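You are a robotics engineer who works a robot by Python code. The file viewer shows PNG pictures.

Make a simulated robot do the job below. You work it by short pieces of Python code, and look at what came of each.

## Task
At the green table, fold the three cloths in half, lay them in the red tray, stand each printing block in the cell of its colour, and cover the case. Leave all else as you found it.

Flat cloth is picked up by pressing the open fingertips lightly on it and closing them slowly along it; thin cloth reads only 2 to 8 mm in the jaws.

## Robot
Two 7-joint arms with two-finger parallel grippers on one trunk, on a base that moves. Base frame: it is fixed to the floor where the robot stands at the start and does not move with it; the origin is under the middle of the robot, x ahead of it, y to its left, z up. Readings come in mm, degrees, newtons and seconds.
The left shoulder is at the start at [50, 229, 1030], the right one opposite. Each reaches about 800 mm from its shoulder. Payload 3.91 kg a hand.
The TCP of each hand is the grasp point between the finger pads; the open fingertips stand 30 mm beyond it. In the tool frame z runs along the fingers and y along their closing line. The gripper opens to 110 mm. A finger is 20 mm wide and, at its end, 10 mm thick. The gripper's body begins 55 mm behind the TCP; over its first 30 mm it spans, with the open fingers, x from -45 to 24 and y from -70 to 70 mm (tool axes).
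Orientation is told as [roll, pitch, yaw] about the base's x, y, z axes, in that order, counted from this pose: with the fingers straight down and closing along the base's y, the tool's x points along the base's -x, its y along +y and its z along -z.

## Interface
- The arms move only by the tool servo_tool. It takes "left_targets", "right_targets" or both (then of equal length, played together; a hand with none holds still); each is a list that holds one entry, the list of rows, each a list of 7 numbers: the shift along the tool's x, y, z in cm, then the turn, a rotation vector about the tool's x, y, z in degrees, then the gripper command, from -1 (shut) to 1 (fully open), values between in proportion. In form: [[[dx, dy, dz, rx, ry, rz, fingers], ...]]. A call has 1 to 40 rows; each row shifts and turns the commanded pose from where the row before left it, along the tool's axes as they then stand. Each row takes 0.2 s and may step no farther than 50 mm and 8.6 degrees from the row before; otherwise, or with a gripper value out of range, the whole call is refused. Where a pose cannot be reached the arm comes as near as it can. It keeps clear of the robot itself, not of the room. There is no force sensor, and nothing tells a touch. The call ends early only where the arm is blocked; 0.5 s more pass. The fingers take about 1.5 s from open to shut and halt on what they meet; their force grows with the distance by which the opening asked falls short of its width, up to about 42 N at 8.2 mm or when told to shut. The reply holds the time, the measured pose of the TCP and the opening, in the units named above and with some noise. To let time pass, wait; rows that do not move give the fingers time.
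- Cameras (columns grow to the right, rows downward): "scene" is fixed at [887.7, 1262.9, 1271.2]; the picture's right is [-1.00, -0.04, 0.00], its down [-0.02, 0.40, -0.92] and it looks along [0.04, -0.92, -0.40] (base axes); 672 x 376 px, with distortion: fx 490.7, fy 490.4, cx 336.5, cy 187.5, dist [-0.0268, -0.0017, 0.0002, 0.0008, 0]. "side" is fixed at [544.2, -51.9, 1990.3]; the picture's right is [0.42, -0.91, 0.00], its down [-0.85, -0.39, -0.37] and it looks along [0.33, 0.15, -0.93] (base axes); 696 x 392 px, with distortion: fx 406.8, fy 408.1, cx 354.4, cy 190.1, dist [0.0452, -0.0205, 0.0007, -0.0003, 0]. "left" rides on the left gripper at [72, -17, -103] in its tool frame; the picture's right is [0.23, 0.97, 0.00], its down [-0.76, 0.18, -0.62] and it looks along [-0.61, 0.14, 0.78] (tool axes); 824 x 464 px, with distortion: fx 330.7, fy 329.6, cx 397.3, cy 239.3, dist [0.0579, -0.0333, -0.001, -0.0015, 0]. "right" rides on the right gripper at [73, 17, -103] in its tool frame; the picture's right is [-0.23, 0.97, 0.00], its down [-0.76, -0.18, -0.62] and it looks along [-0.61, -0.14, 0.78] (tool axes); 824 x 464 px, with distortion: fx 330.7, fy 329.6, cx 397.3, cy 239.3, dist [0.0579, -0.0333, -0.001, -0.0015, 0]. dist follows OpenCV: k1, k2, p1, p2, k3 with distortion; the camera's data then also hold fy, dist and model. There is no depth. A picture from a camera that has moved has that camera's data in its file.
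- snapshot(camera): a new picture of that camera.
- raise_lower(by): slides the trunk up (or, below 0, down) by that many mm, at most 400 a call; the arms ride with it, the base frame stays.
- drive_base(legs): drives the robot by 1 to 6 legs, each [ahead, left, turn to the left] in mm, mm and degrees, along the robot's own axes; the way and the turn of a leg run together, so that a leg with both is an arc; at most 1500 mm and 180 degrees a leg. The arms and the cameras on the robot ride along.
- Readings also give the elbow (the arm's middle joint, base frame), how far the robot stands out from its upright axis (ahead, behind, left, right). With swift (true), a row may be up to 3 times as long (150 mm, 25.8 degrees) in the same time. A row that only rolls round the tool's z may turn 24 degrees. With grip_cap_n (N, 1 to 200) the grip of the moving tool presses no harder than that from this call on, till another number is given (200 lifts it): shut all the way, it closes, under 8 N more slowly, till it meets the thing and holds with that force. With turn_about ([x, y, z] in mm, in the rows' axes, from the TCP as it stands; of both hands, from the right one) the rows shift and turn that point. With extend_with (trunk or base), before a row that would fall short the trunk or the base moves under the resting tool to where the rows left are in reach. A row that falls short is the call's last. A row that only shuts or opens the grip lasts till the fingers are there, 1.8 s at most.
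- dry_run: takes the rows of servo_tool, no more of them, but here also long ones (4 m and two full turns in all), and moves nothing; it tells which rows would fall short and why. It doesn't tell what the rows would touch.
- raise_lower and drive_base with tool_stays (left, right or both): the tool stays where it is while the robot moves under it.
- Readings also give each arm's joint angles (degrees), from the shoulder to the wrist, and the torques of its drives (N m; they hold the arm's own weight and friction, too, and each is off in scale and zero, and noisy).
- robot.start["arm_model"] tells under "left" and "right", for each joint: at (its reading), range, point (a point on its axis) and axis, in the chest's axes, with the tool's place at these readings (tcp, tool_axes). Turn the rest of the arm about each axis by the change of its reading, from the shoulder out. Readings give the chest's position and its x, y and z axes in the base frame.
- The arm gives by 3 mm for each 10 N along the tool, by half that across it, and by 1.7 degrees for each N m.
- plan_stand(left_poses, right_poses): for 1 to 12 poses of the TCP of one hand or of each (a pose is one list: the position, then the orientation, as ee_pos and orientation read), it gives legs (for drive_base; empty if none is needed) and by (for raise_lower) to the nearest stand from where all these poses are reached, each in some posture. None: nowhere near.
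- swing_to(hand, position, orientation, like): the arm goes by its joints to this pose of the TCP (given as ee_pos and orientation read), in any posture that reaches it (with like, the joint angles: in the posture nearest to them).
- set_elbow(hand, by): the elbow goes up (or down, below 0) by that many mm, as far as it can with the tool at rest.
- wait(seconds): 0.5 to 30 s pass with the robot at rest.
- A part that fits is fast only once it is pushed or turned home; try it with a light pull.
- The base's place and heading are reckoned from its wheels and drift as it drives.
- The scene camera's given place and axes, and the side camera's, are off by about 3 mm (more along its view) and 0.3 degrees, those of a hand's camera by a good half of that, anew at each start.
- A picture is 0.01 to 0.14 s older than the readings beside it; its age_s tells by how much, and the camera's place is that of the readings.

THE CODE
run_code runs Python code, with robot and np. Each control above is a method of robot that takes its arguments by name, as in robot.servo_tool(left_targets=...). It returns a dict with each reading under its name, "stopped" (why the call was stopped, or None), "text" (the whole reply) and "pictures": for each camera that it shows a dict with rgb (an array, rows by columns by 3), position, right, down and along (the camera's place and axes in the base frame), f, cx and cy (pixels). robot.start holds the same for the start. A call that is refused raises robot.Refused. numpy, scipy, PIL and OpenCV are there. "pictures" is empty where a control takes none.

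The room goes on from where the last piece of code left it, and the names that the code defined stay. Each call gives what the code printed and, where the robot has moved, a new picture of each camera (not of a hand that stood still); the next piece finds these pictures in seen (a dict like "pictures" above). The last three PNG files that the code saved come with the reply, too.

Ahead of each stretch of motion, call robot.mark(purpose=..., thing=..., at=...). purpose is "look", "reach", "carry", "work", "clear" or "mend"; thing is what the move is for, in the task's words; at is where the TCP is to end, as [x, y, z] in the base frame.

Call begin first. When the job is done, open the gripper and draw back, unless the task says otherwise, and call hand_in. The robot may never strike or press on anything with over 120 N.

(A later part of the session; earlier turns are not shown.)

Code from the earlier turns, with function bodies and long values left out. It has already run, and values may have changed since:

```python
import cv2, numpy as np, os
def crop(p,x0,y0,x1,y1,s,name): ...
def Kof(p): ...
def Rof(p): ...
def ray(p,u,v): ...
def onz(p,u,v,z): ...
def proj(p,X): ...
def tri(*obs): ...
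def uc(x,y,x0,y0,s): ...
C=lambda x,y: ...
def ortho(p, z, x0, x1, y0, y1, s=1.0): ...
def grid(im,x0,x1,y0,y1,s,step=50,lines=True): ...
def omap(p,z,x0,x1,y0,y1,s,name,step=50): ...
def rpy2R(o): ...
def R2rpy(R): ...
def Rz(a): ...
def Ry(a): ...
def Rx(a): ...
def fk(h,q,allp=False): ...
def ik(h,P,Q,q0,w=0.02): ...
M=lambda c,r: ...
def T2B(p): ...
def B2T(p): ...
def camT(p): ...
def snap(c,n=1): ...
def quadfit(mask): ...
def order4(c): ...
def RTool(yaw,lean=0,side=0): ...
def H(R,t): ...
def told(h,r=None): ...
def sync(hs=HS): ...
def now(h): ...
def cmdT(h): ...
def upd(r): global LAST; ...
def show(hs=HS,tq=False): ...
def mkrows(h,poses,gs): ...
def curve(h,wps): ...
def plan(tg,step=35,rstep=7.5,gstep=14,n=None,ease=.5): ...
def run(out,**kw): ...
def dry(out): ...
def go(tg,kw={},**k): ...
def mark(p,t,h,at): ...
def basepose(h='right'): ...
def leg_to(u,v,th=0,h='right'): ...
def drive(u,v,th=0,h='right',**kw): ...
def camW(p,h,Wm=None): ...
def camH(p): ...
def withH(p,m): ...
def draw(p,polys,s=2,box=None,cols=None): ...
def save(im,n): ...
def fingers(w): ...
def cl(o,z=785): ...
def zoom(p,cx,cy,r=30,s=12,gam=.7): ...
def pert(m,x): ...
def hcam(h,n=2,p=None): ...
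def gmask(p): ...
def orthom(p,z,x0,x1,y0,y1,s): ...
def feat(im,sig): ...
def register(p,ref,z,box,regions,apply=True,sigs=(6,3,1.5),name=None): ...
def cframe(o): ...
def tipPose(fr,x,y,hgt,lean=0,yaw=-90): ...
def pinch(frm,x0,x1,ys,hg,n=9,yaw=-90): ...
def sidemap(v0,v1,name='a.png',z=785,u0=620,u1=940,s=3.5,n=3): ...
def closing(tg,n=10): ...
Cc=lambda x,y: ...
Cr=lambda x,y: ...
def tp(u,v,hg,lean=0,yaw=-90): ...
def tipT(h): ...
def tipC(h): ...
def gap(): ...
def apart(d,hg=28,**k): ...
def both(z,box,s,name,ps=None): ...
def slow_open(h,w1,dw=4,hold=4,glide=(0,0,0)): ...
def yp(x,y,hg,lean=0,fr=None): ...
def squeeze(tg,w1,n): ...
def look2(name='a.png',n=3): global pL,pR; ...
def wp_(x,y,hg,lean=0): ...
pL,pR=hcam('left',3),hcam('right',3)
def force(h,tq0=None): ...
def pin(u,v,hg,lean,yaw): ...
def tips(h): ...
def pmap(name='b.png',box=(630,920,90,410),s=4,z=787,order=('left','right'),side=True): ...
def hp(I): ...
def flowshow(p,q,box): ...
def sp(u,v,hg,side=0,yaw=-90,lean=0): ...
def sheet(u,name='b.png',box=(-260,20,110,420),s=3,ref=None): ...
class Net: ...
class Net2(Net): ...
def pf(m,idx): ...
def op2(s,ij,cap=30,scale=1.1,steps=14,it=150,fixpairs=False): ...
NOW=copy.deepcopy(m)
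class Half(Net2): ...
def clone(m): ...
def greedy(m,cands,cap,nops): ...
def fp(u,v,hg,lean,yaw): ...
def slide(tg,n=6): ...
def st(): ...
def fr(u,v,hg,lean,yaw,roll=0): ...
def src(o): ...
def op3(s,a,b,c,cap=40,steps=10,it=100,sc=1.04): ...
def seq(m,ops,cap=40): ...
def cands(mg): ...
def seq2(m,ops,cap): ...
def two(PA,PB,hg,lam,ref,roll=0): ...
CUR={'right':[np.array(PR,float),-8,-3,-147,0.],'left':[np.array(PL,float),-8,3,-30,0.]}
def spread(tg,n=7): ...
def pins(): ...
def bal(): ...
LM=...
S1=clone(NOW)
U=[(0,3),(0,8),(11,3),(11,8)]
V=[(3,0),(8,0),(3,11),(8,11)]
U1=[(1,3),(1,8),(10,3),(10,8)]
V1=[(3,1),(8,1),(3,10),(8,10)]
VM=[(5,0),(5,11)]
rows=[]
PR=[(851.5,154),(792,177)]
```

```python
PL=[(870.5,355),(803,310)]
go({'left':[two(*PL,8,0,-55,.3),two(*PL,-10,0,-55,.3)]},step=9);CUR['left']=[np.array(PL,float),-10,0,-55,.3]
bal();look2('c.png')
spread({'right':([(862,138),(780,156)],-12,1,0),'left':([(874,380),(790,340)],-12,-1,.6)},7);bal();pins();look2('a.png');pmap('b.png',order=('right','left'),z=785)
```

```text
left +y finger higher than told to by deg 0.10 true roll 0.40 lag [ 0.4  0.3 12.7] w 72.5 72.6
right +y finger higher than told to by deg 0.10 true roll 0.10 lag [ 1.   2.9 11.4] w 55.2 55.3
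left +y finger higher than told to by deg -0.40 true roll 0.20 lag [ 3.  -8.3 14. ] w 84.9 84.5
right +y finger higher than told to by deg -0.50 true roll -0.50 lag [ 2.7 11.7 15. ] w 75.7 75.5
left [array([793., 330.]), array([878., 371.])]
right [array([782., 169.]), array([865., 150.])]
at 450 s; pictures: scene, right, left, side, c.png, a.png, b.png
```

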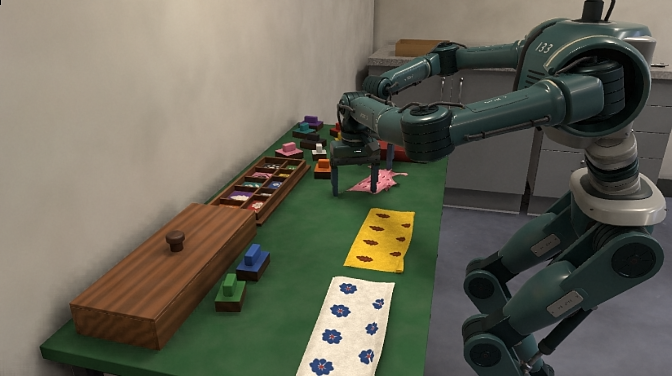

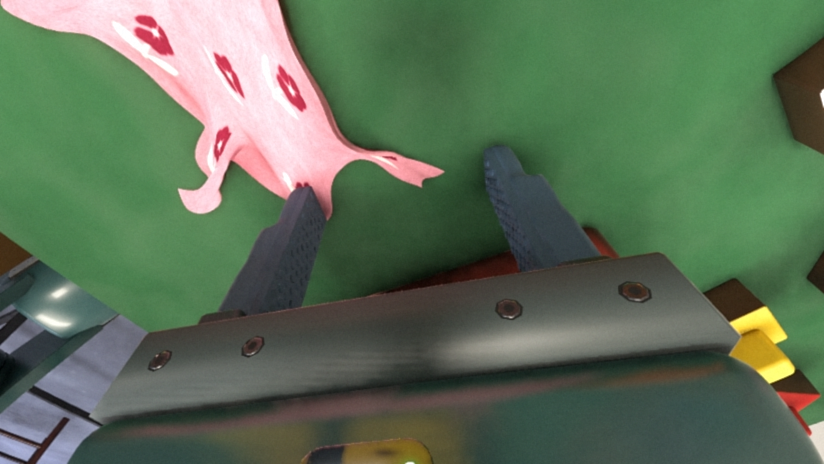

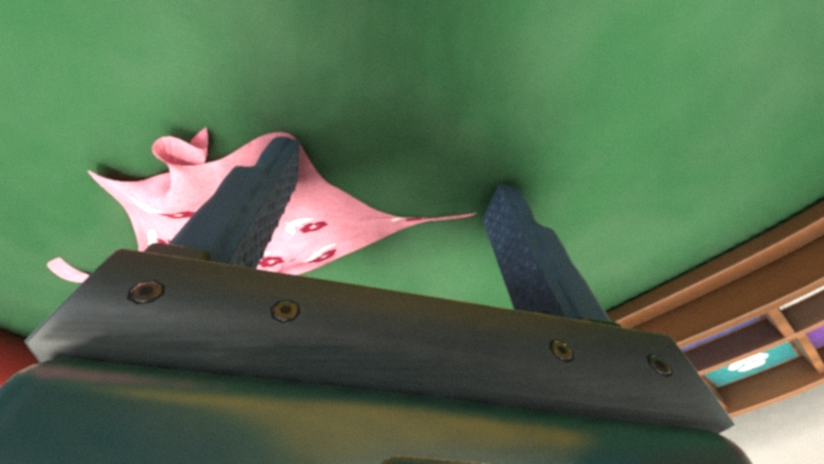

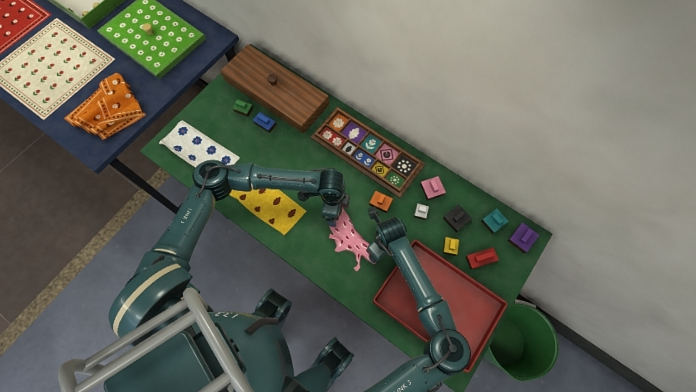

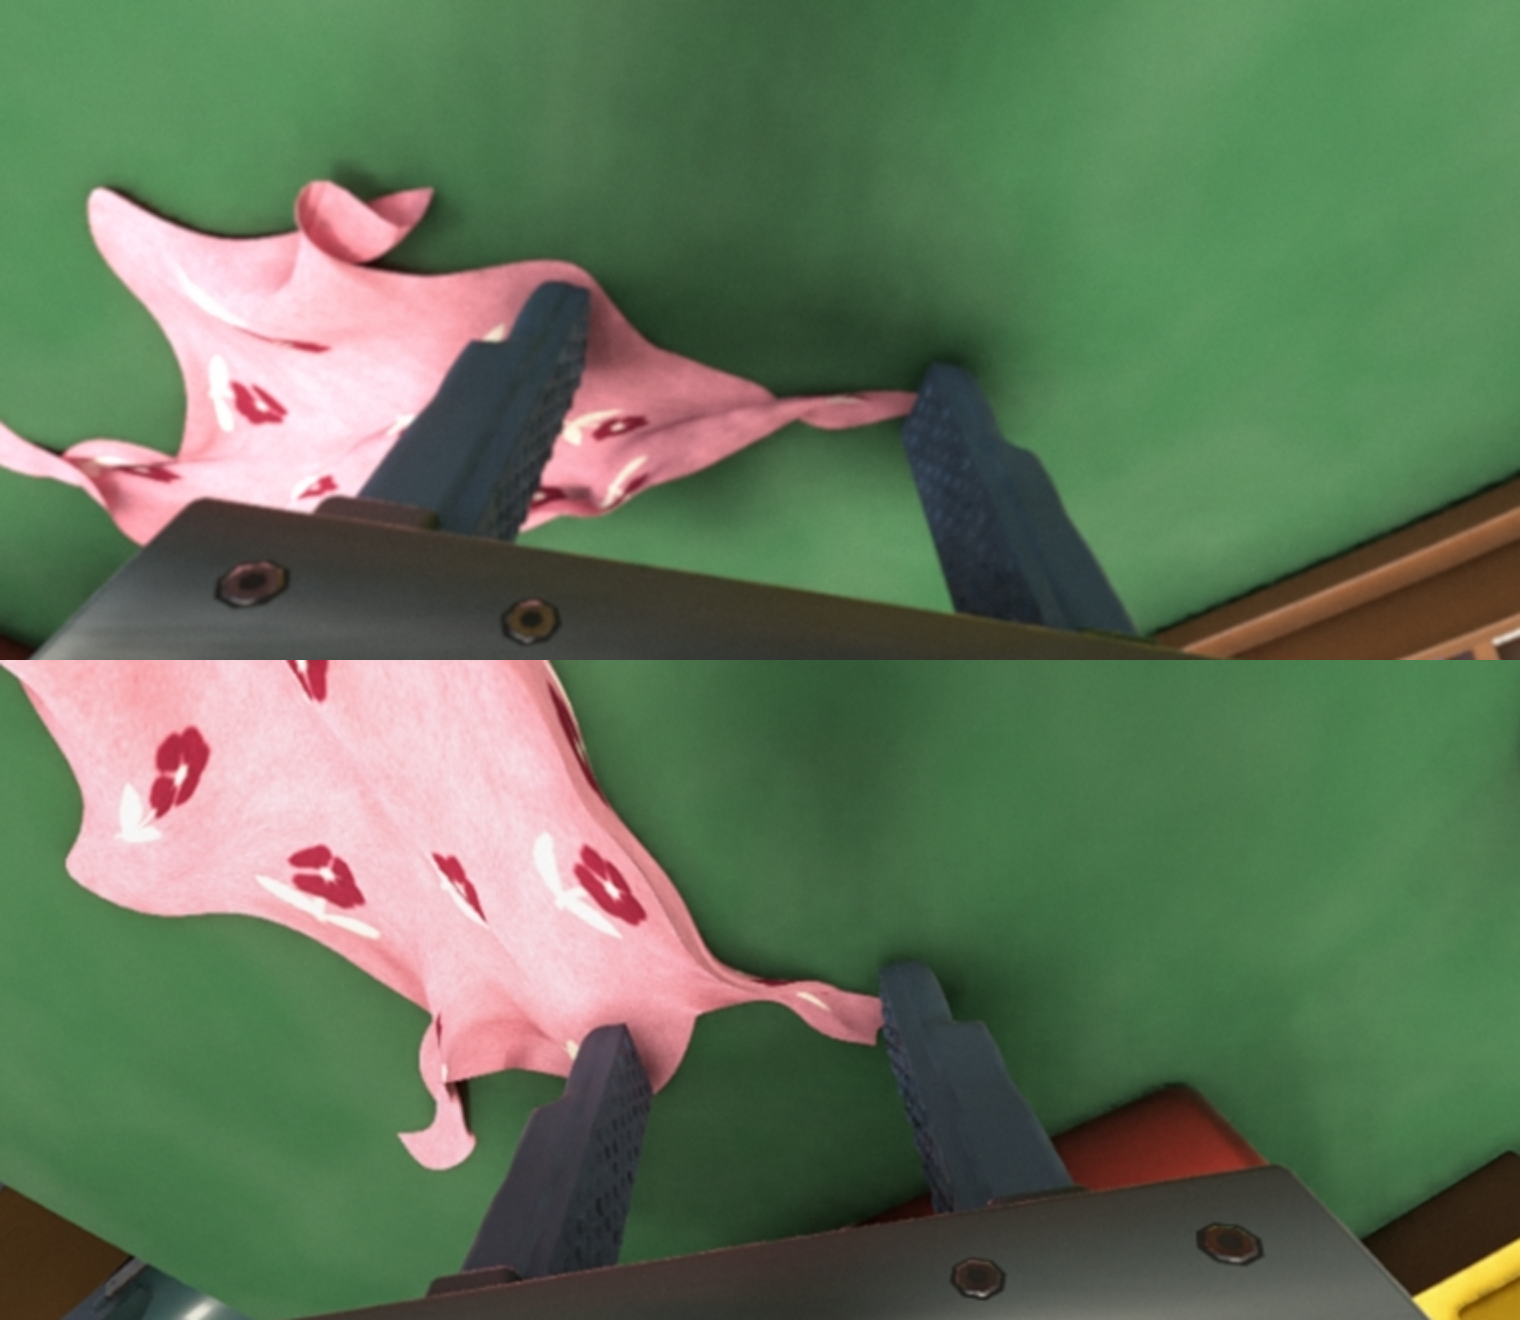

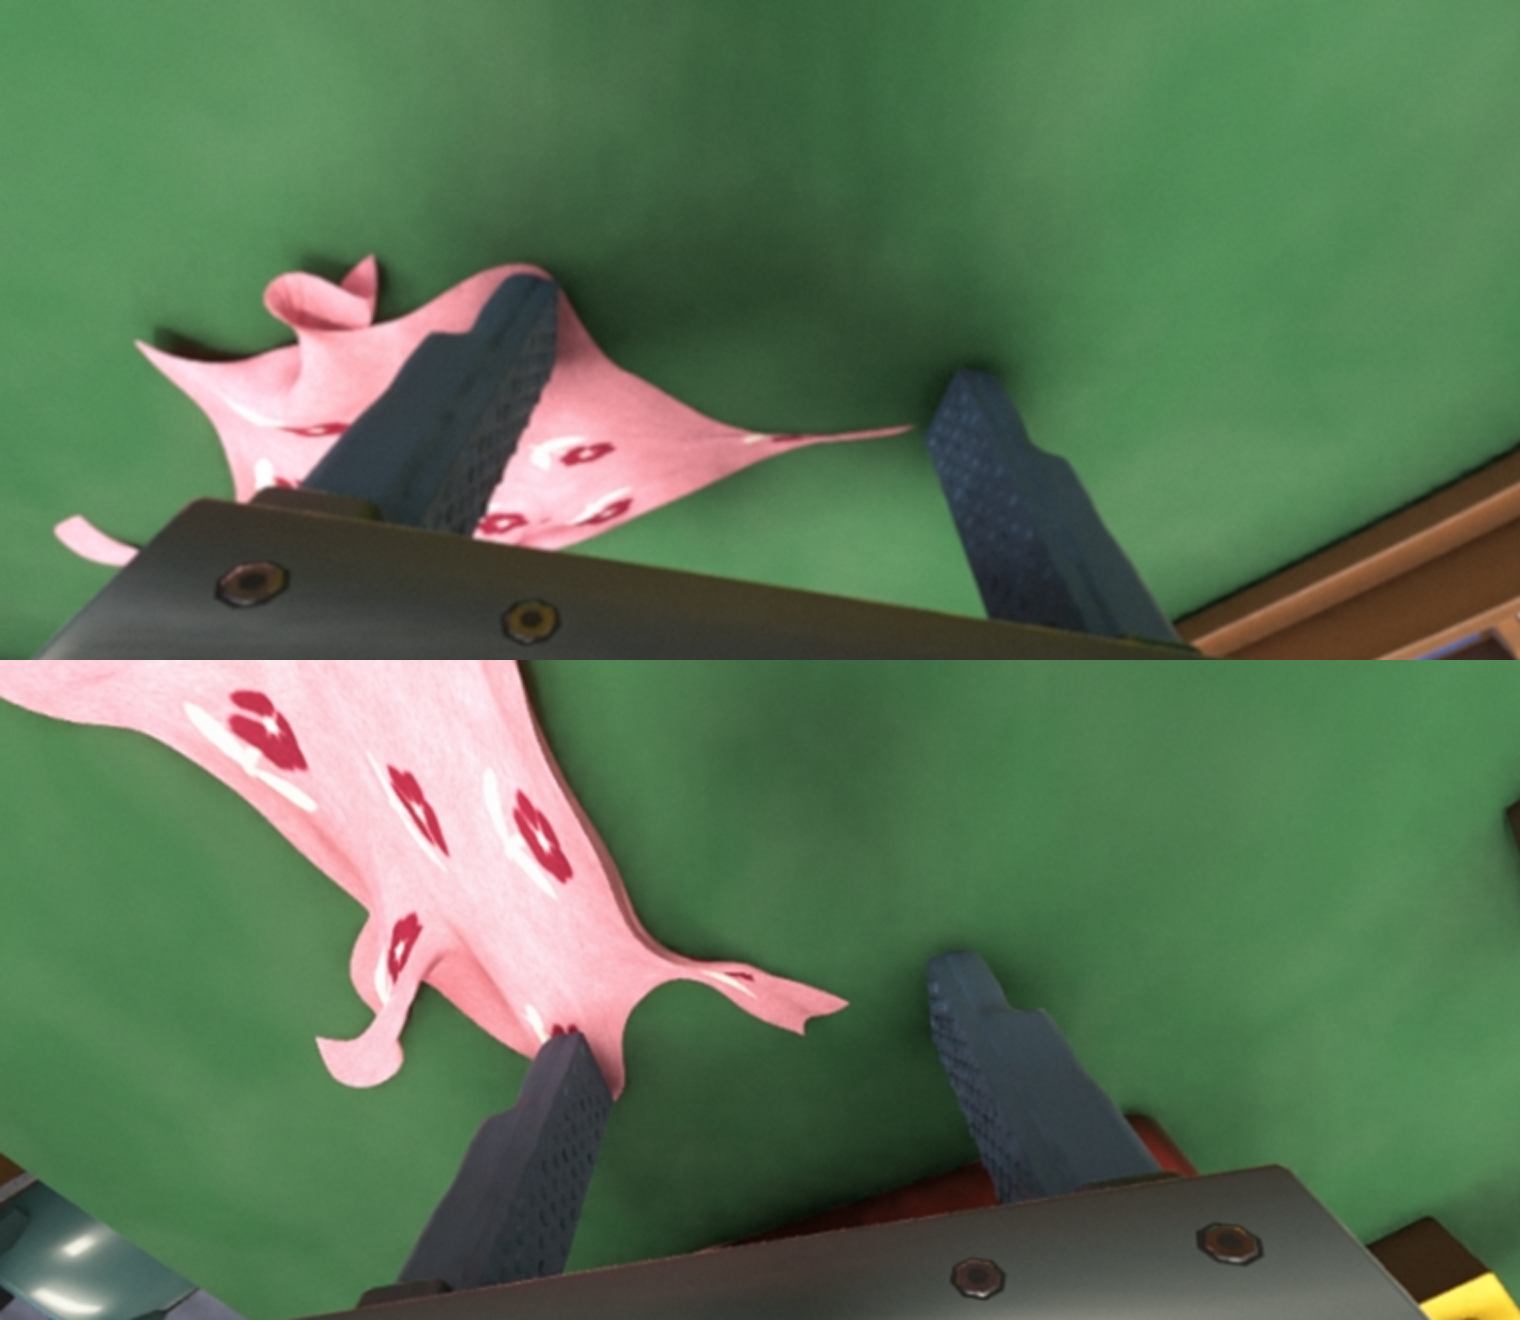

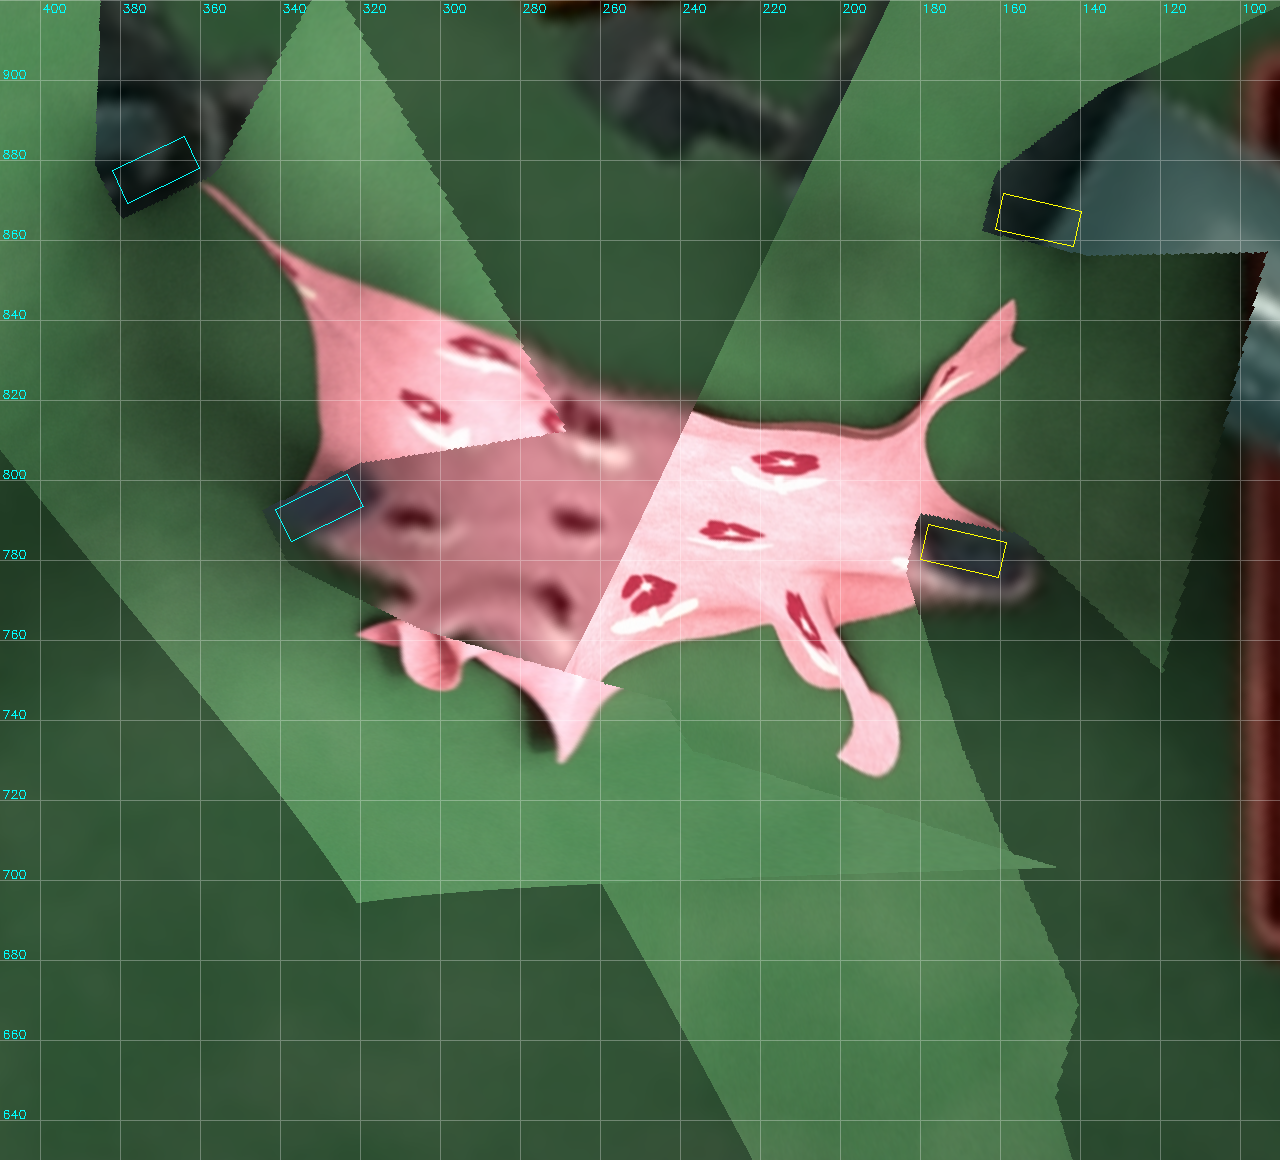

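```python
go({'right':[two((865,150),(782,169),12,1,-103),two((856,152),(782,170),18,0,-105)]},step=14)
look2('a.png');pmap('b.png',order=('left','right'),z=785)
pc=camT(snap('scene',6));crop(pc,325,145,415,200,10,'c.png')
```

```text
at 451 s; pictures: scene, right, side, a.png, b.png, c.png
```

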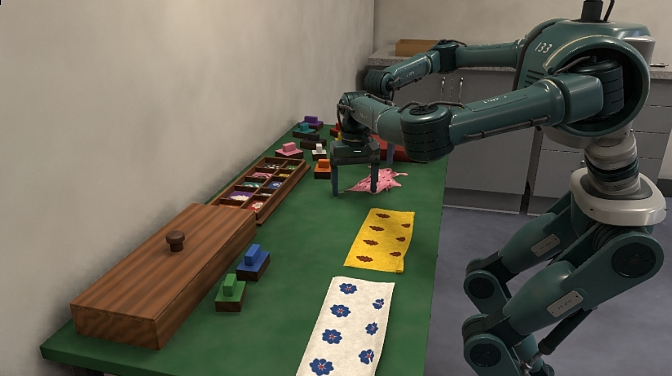

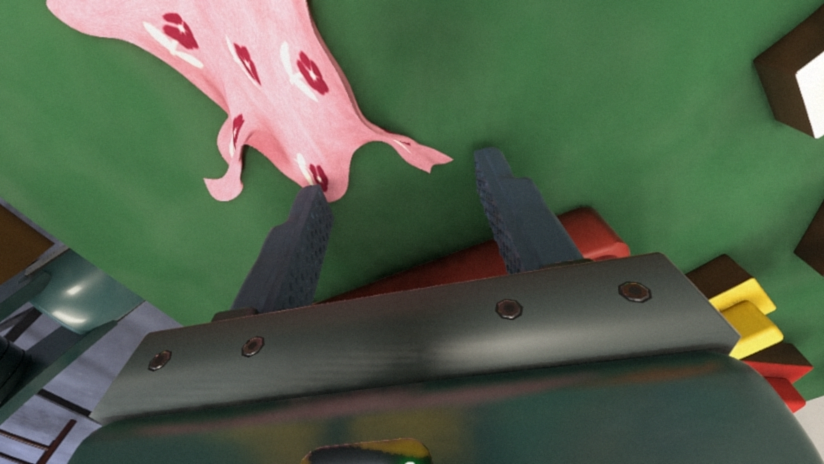

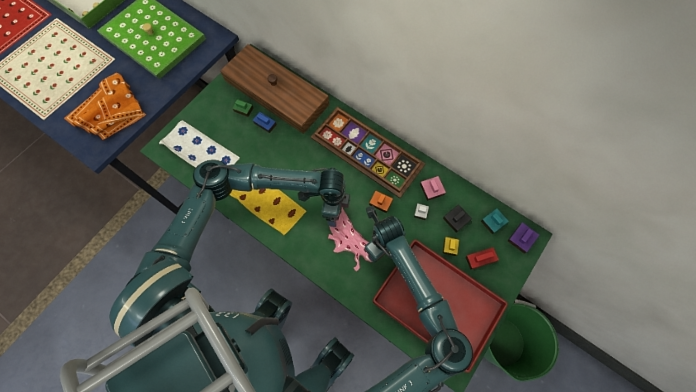

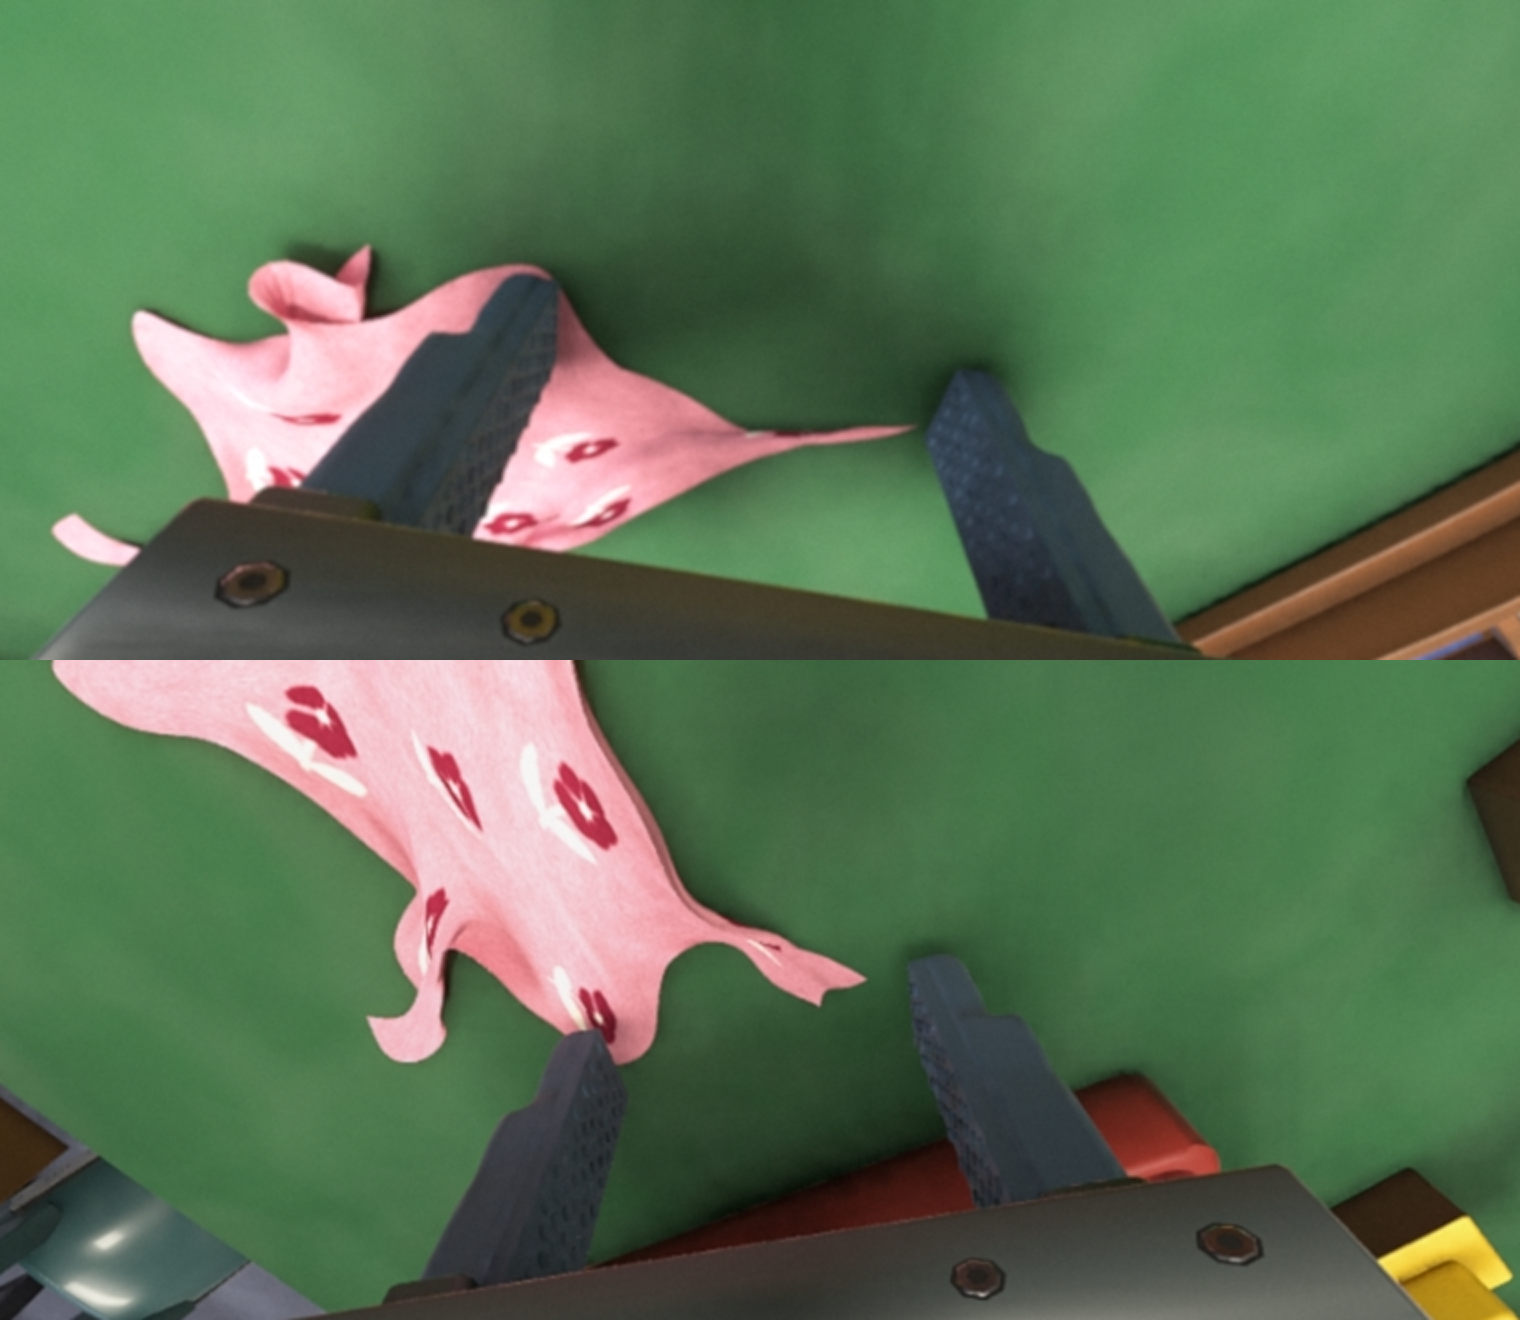

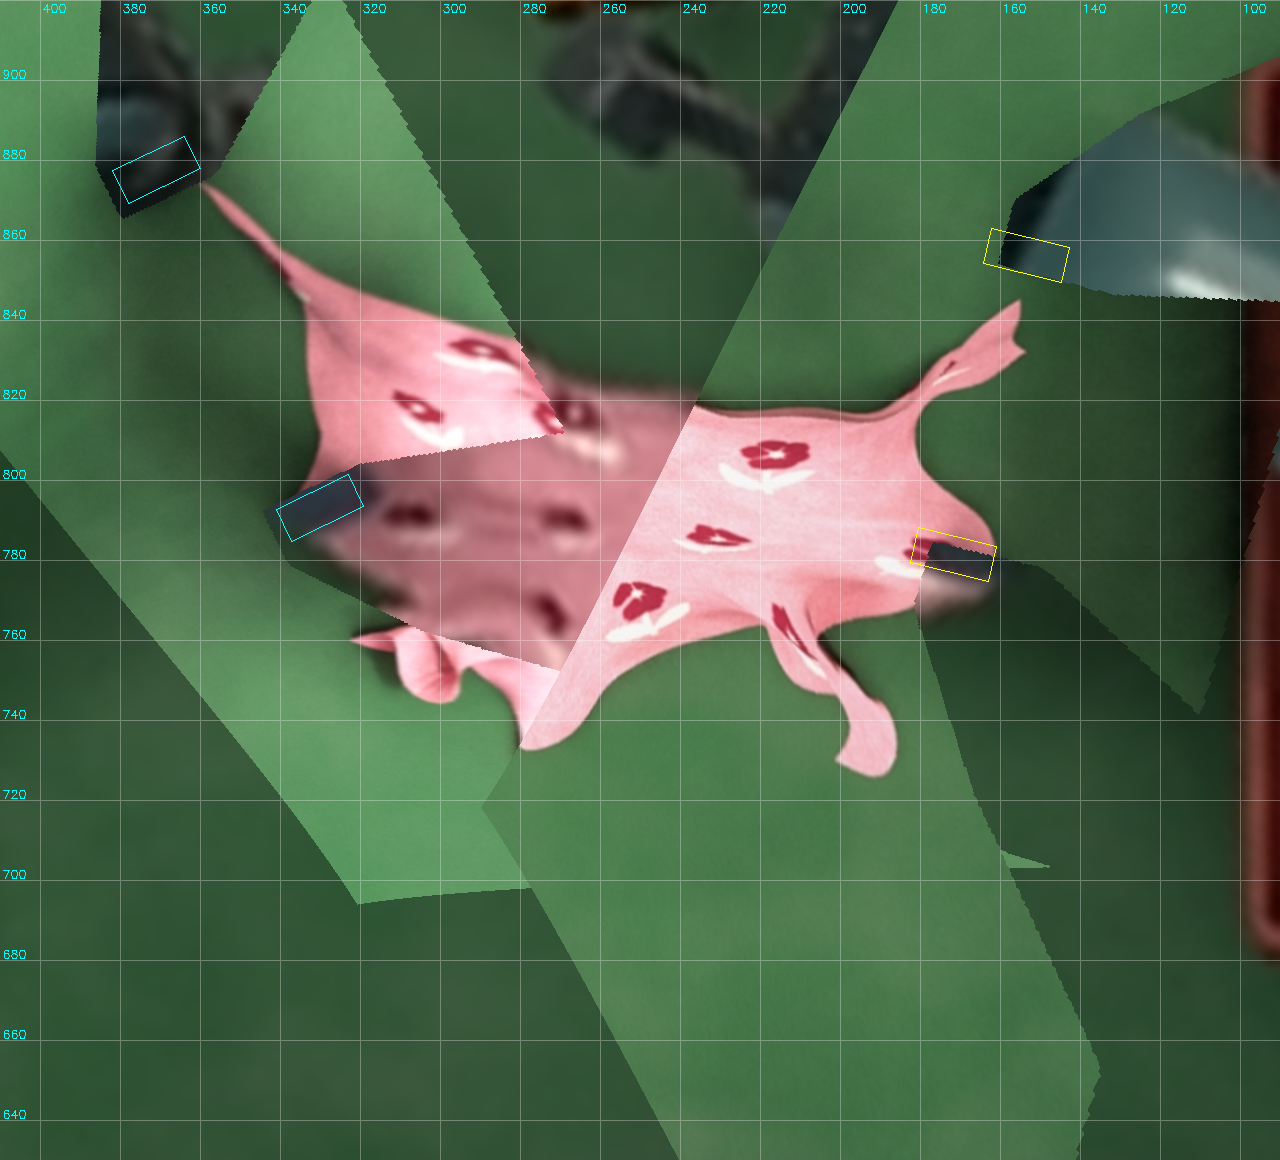

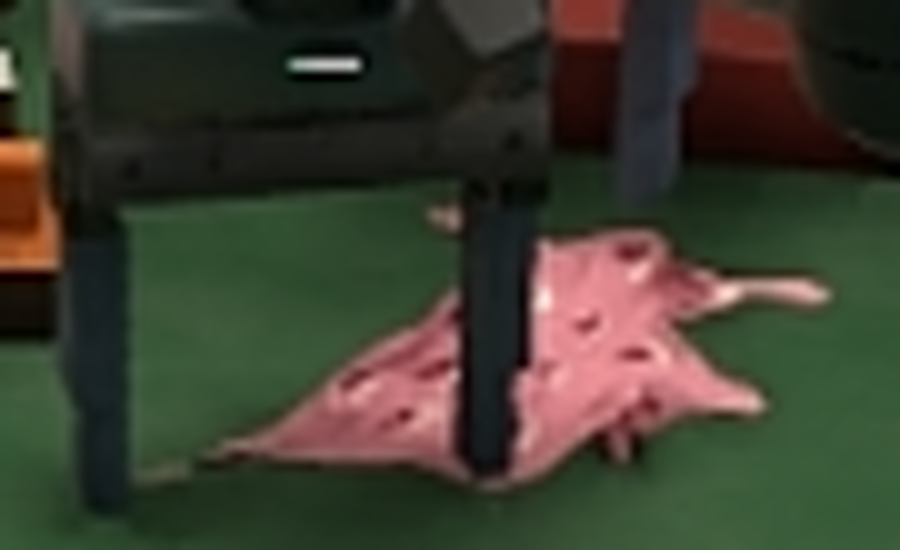

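```python
pw=camW(pR,'right')
for z in (785,790,795,800):
    X=onz(pw,20+866/2,(979-660)/2,z);Y=onz(pw,20+821/2,(1005-660)/2,z);print(z,X,Y,(proj(pc,X)-[325,145])*10,(proj(pc,Y)-[325,145])*10)
print([(proj(pc,np.r_[q.mean(0)])-[325,145])*10 for q in tips('left')+tips('right')])
crop(pR,330,110,500,210,8,'a.png')
```

```text
785 [845.  154.9 785. ] [832.6 153.4 785. ] [[403.1 209.5]] [[448.1 211.5]]
790 [845.3 157.3 790. ] [833.2 156.  790. ] [[401.  195.6]] [[444.7 197.6]]
795 [845.5 159.8 795. ] [833.9 158.5 795. ] [[399.  181.7]] [[441.2 183.6]]
800 [845.7 162.3 800. ] [834.5 161.  800. ] [[396.9 167.7]] [[437.8 169.5]]
[array([[479.4, 468.3]]), array([[102.7, 499.7]]), array([[624.1, 188.8]]), array([[366.2, 143.2]])]
at 451 s; pictures: a.png
```

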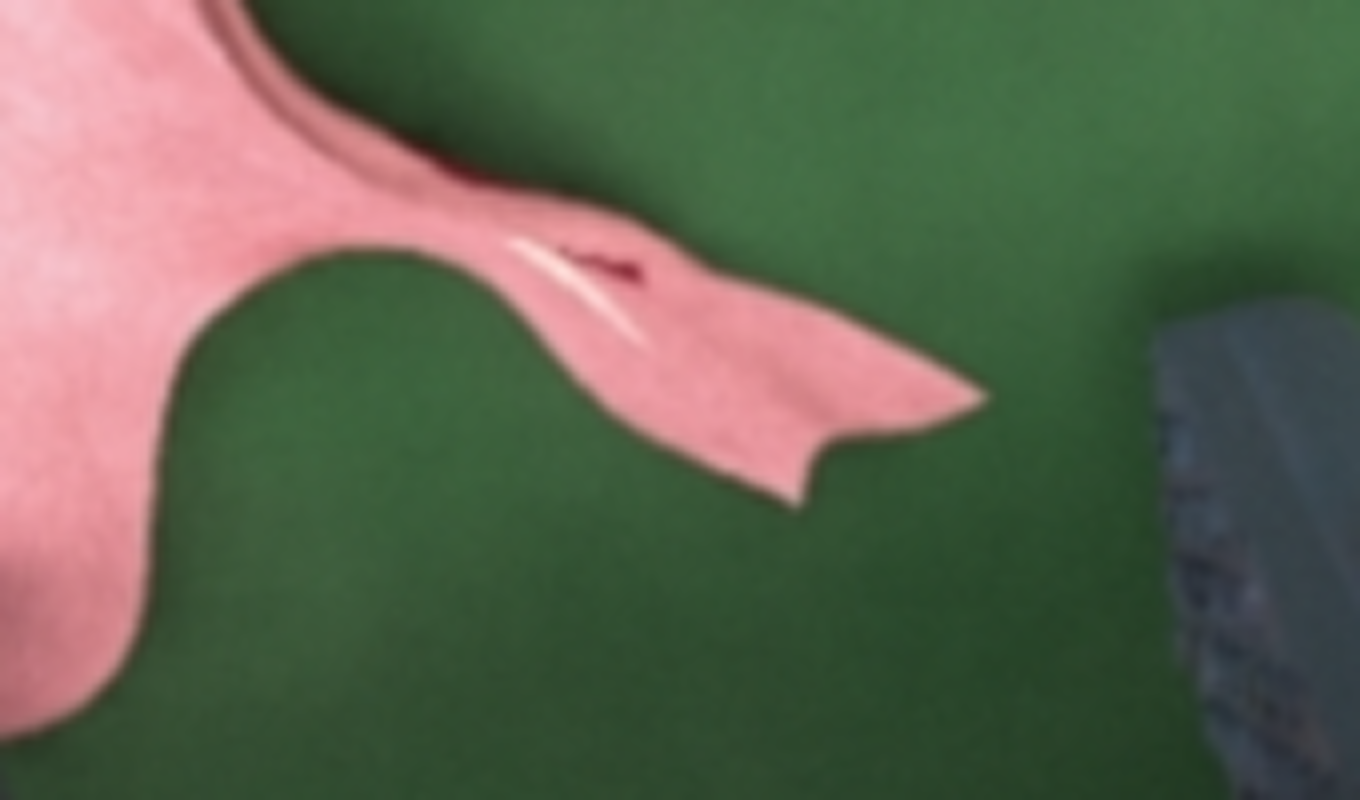

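```python
PR=[(845,151.5),(780,167)]
go({'right':[two(*PR,10,0,-104),two(*PR,-12,0,-104)]},step=9);CUR['right']=[np.array(PR,float),-12,0,-104,0.]
bal();pins();look2('c.png')
spread({'right':([(866,136),(780,156)],-12,1,.3)},5);bal();pins();look2('a.png');pmap('b.png',order=('left','right'),z=785)
```

```text
left +y finger higher than told to by deg -0.40 true roll 0.20 lag [ 2.8 -8.2 14. ] w 84.9 84.5
right +y finger higher than told to by deg -0.20 true roll -0.20 lag [ 0.   1.9 15.1] w 58.4 58.3
left [array([793., 330.]), array([877., 371.])]
right [array([780., 169.]), array([845., 154.])]
left +y finger higher than told to by deg -0.40 true roll 0.20 lag [ 2.5 -7.4 14.1] w 84.9 84.5
right +y finger higher than told to by deg -0.80 true roll -0.50 lag [-1.2 11.5 14.8] w 80.0 79.8
left [array([793., 331.]), array([877., 372.])]
right [array([778., 168.]), array([865., 148.])]
at 454 s; pictures: scene, right, side, c.png, a.png, b.png
```

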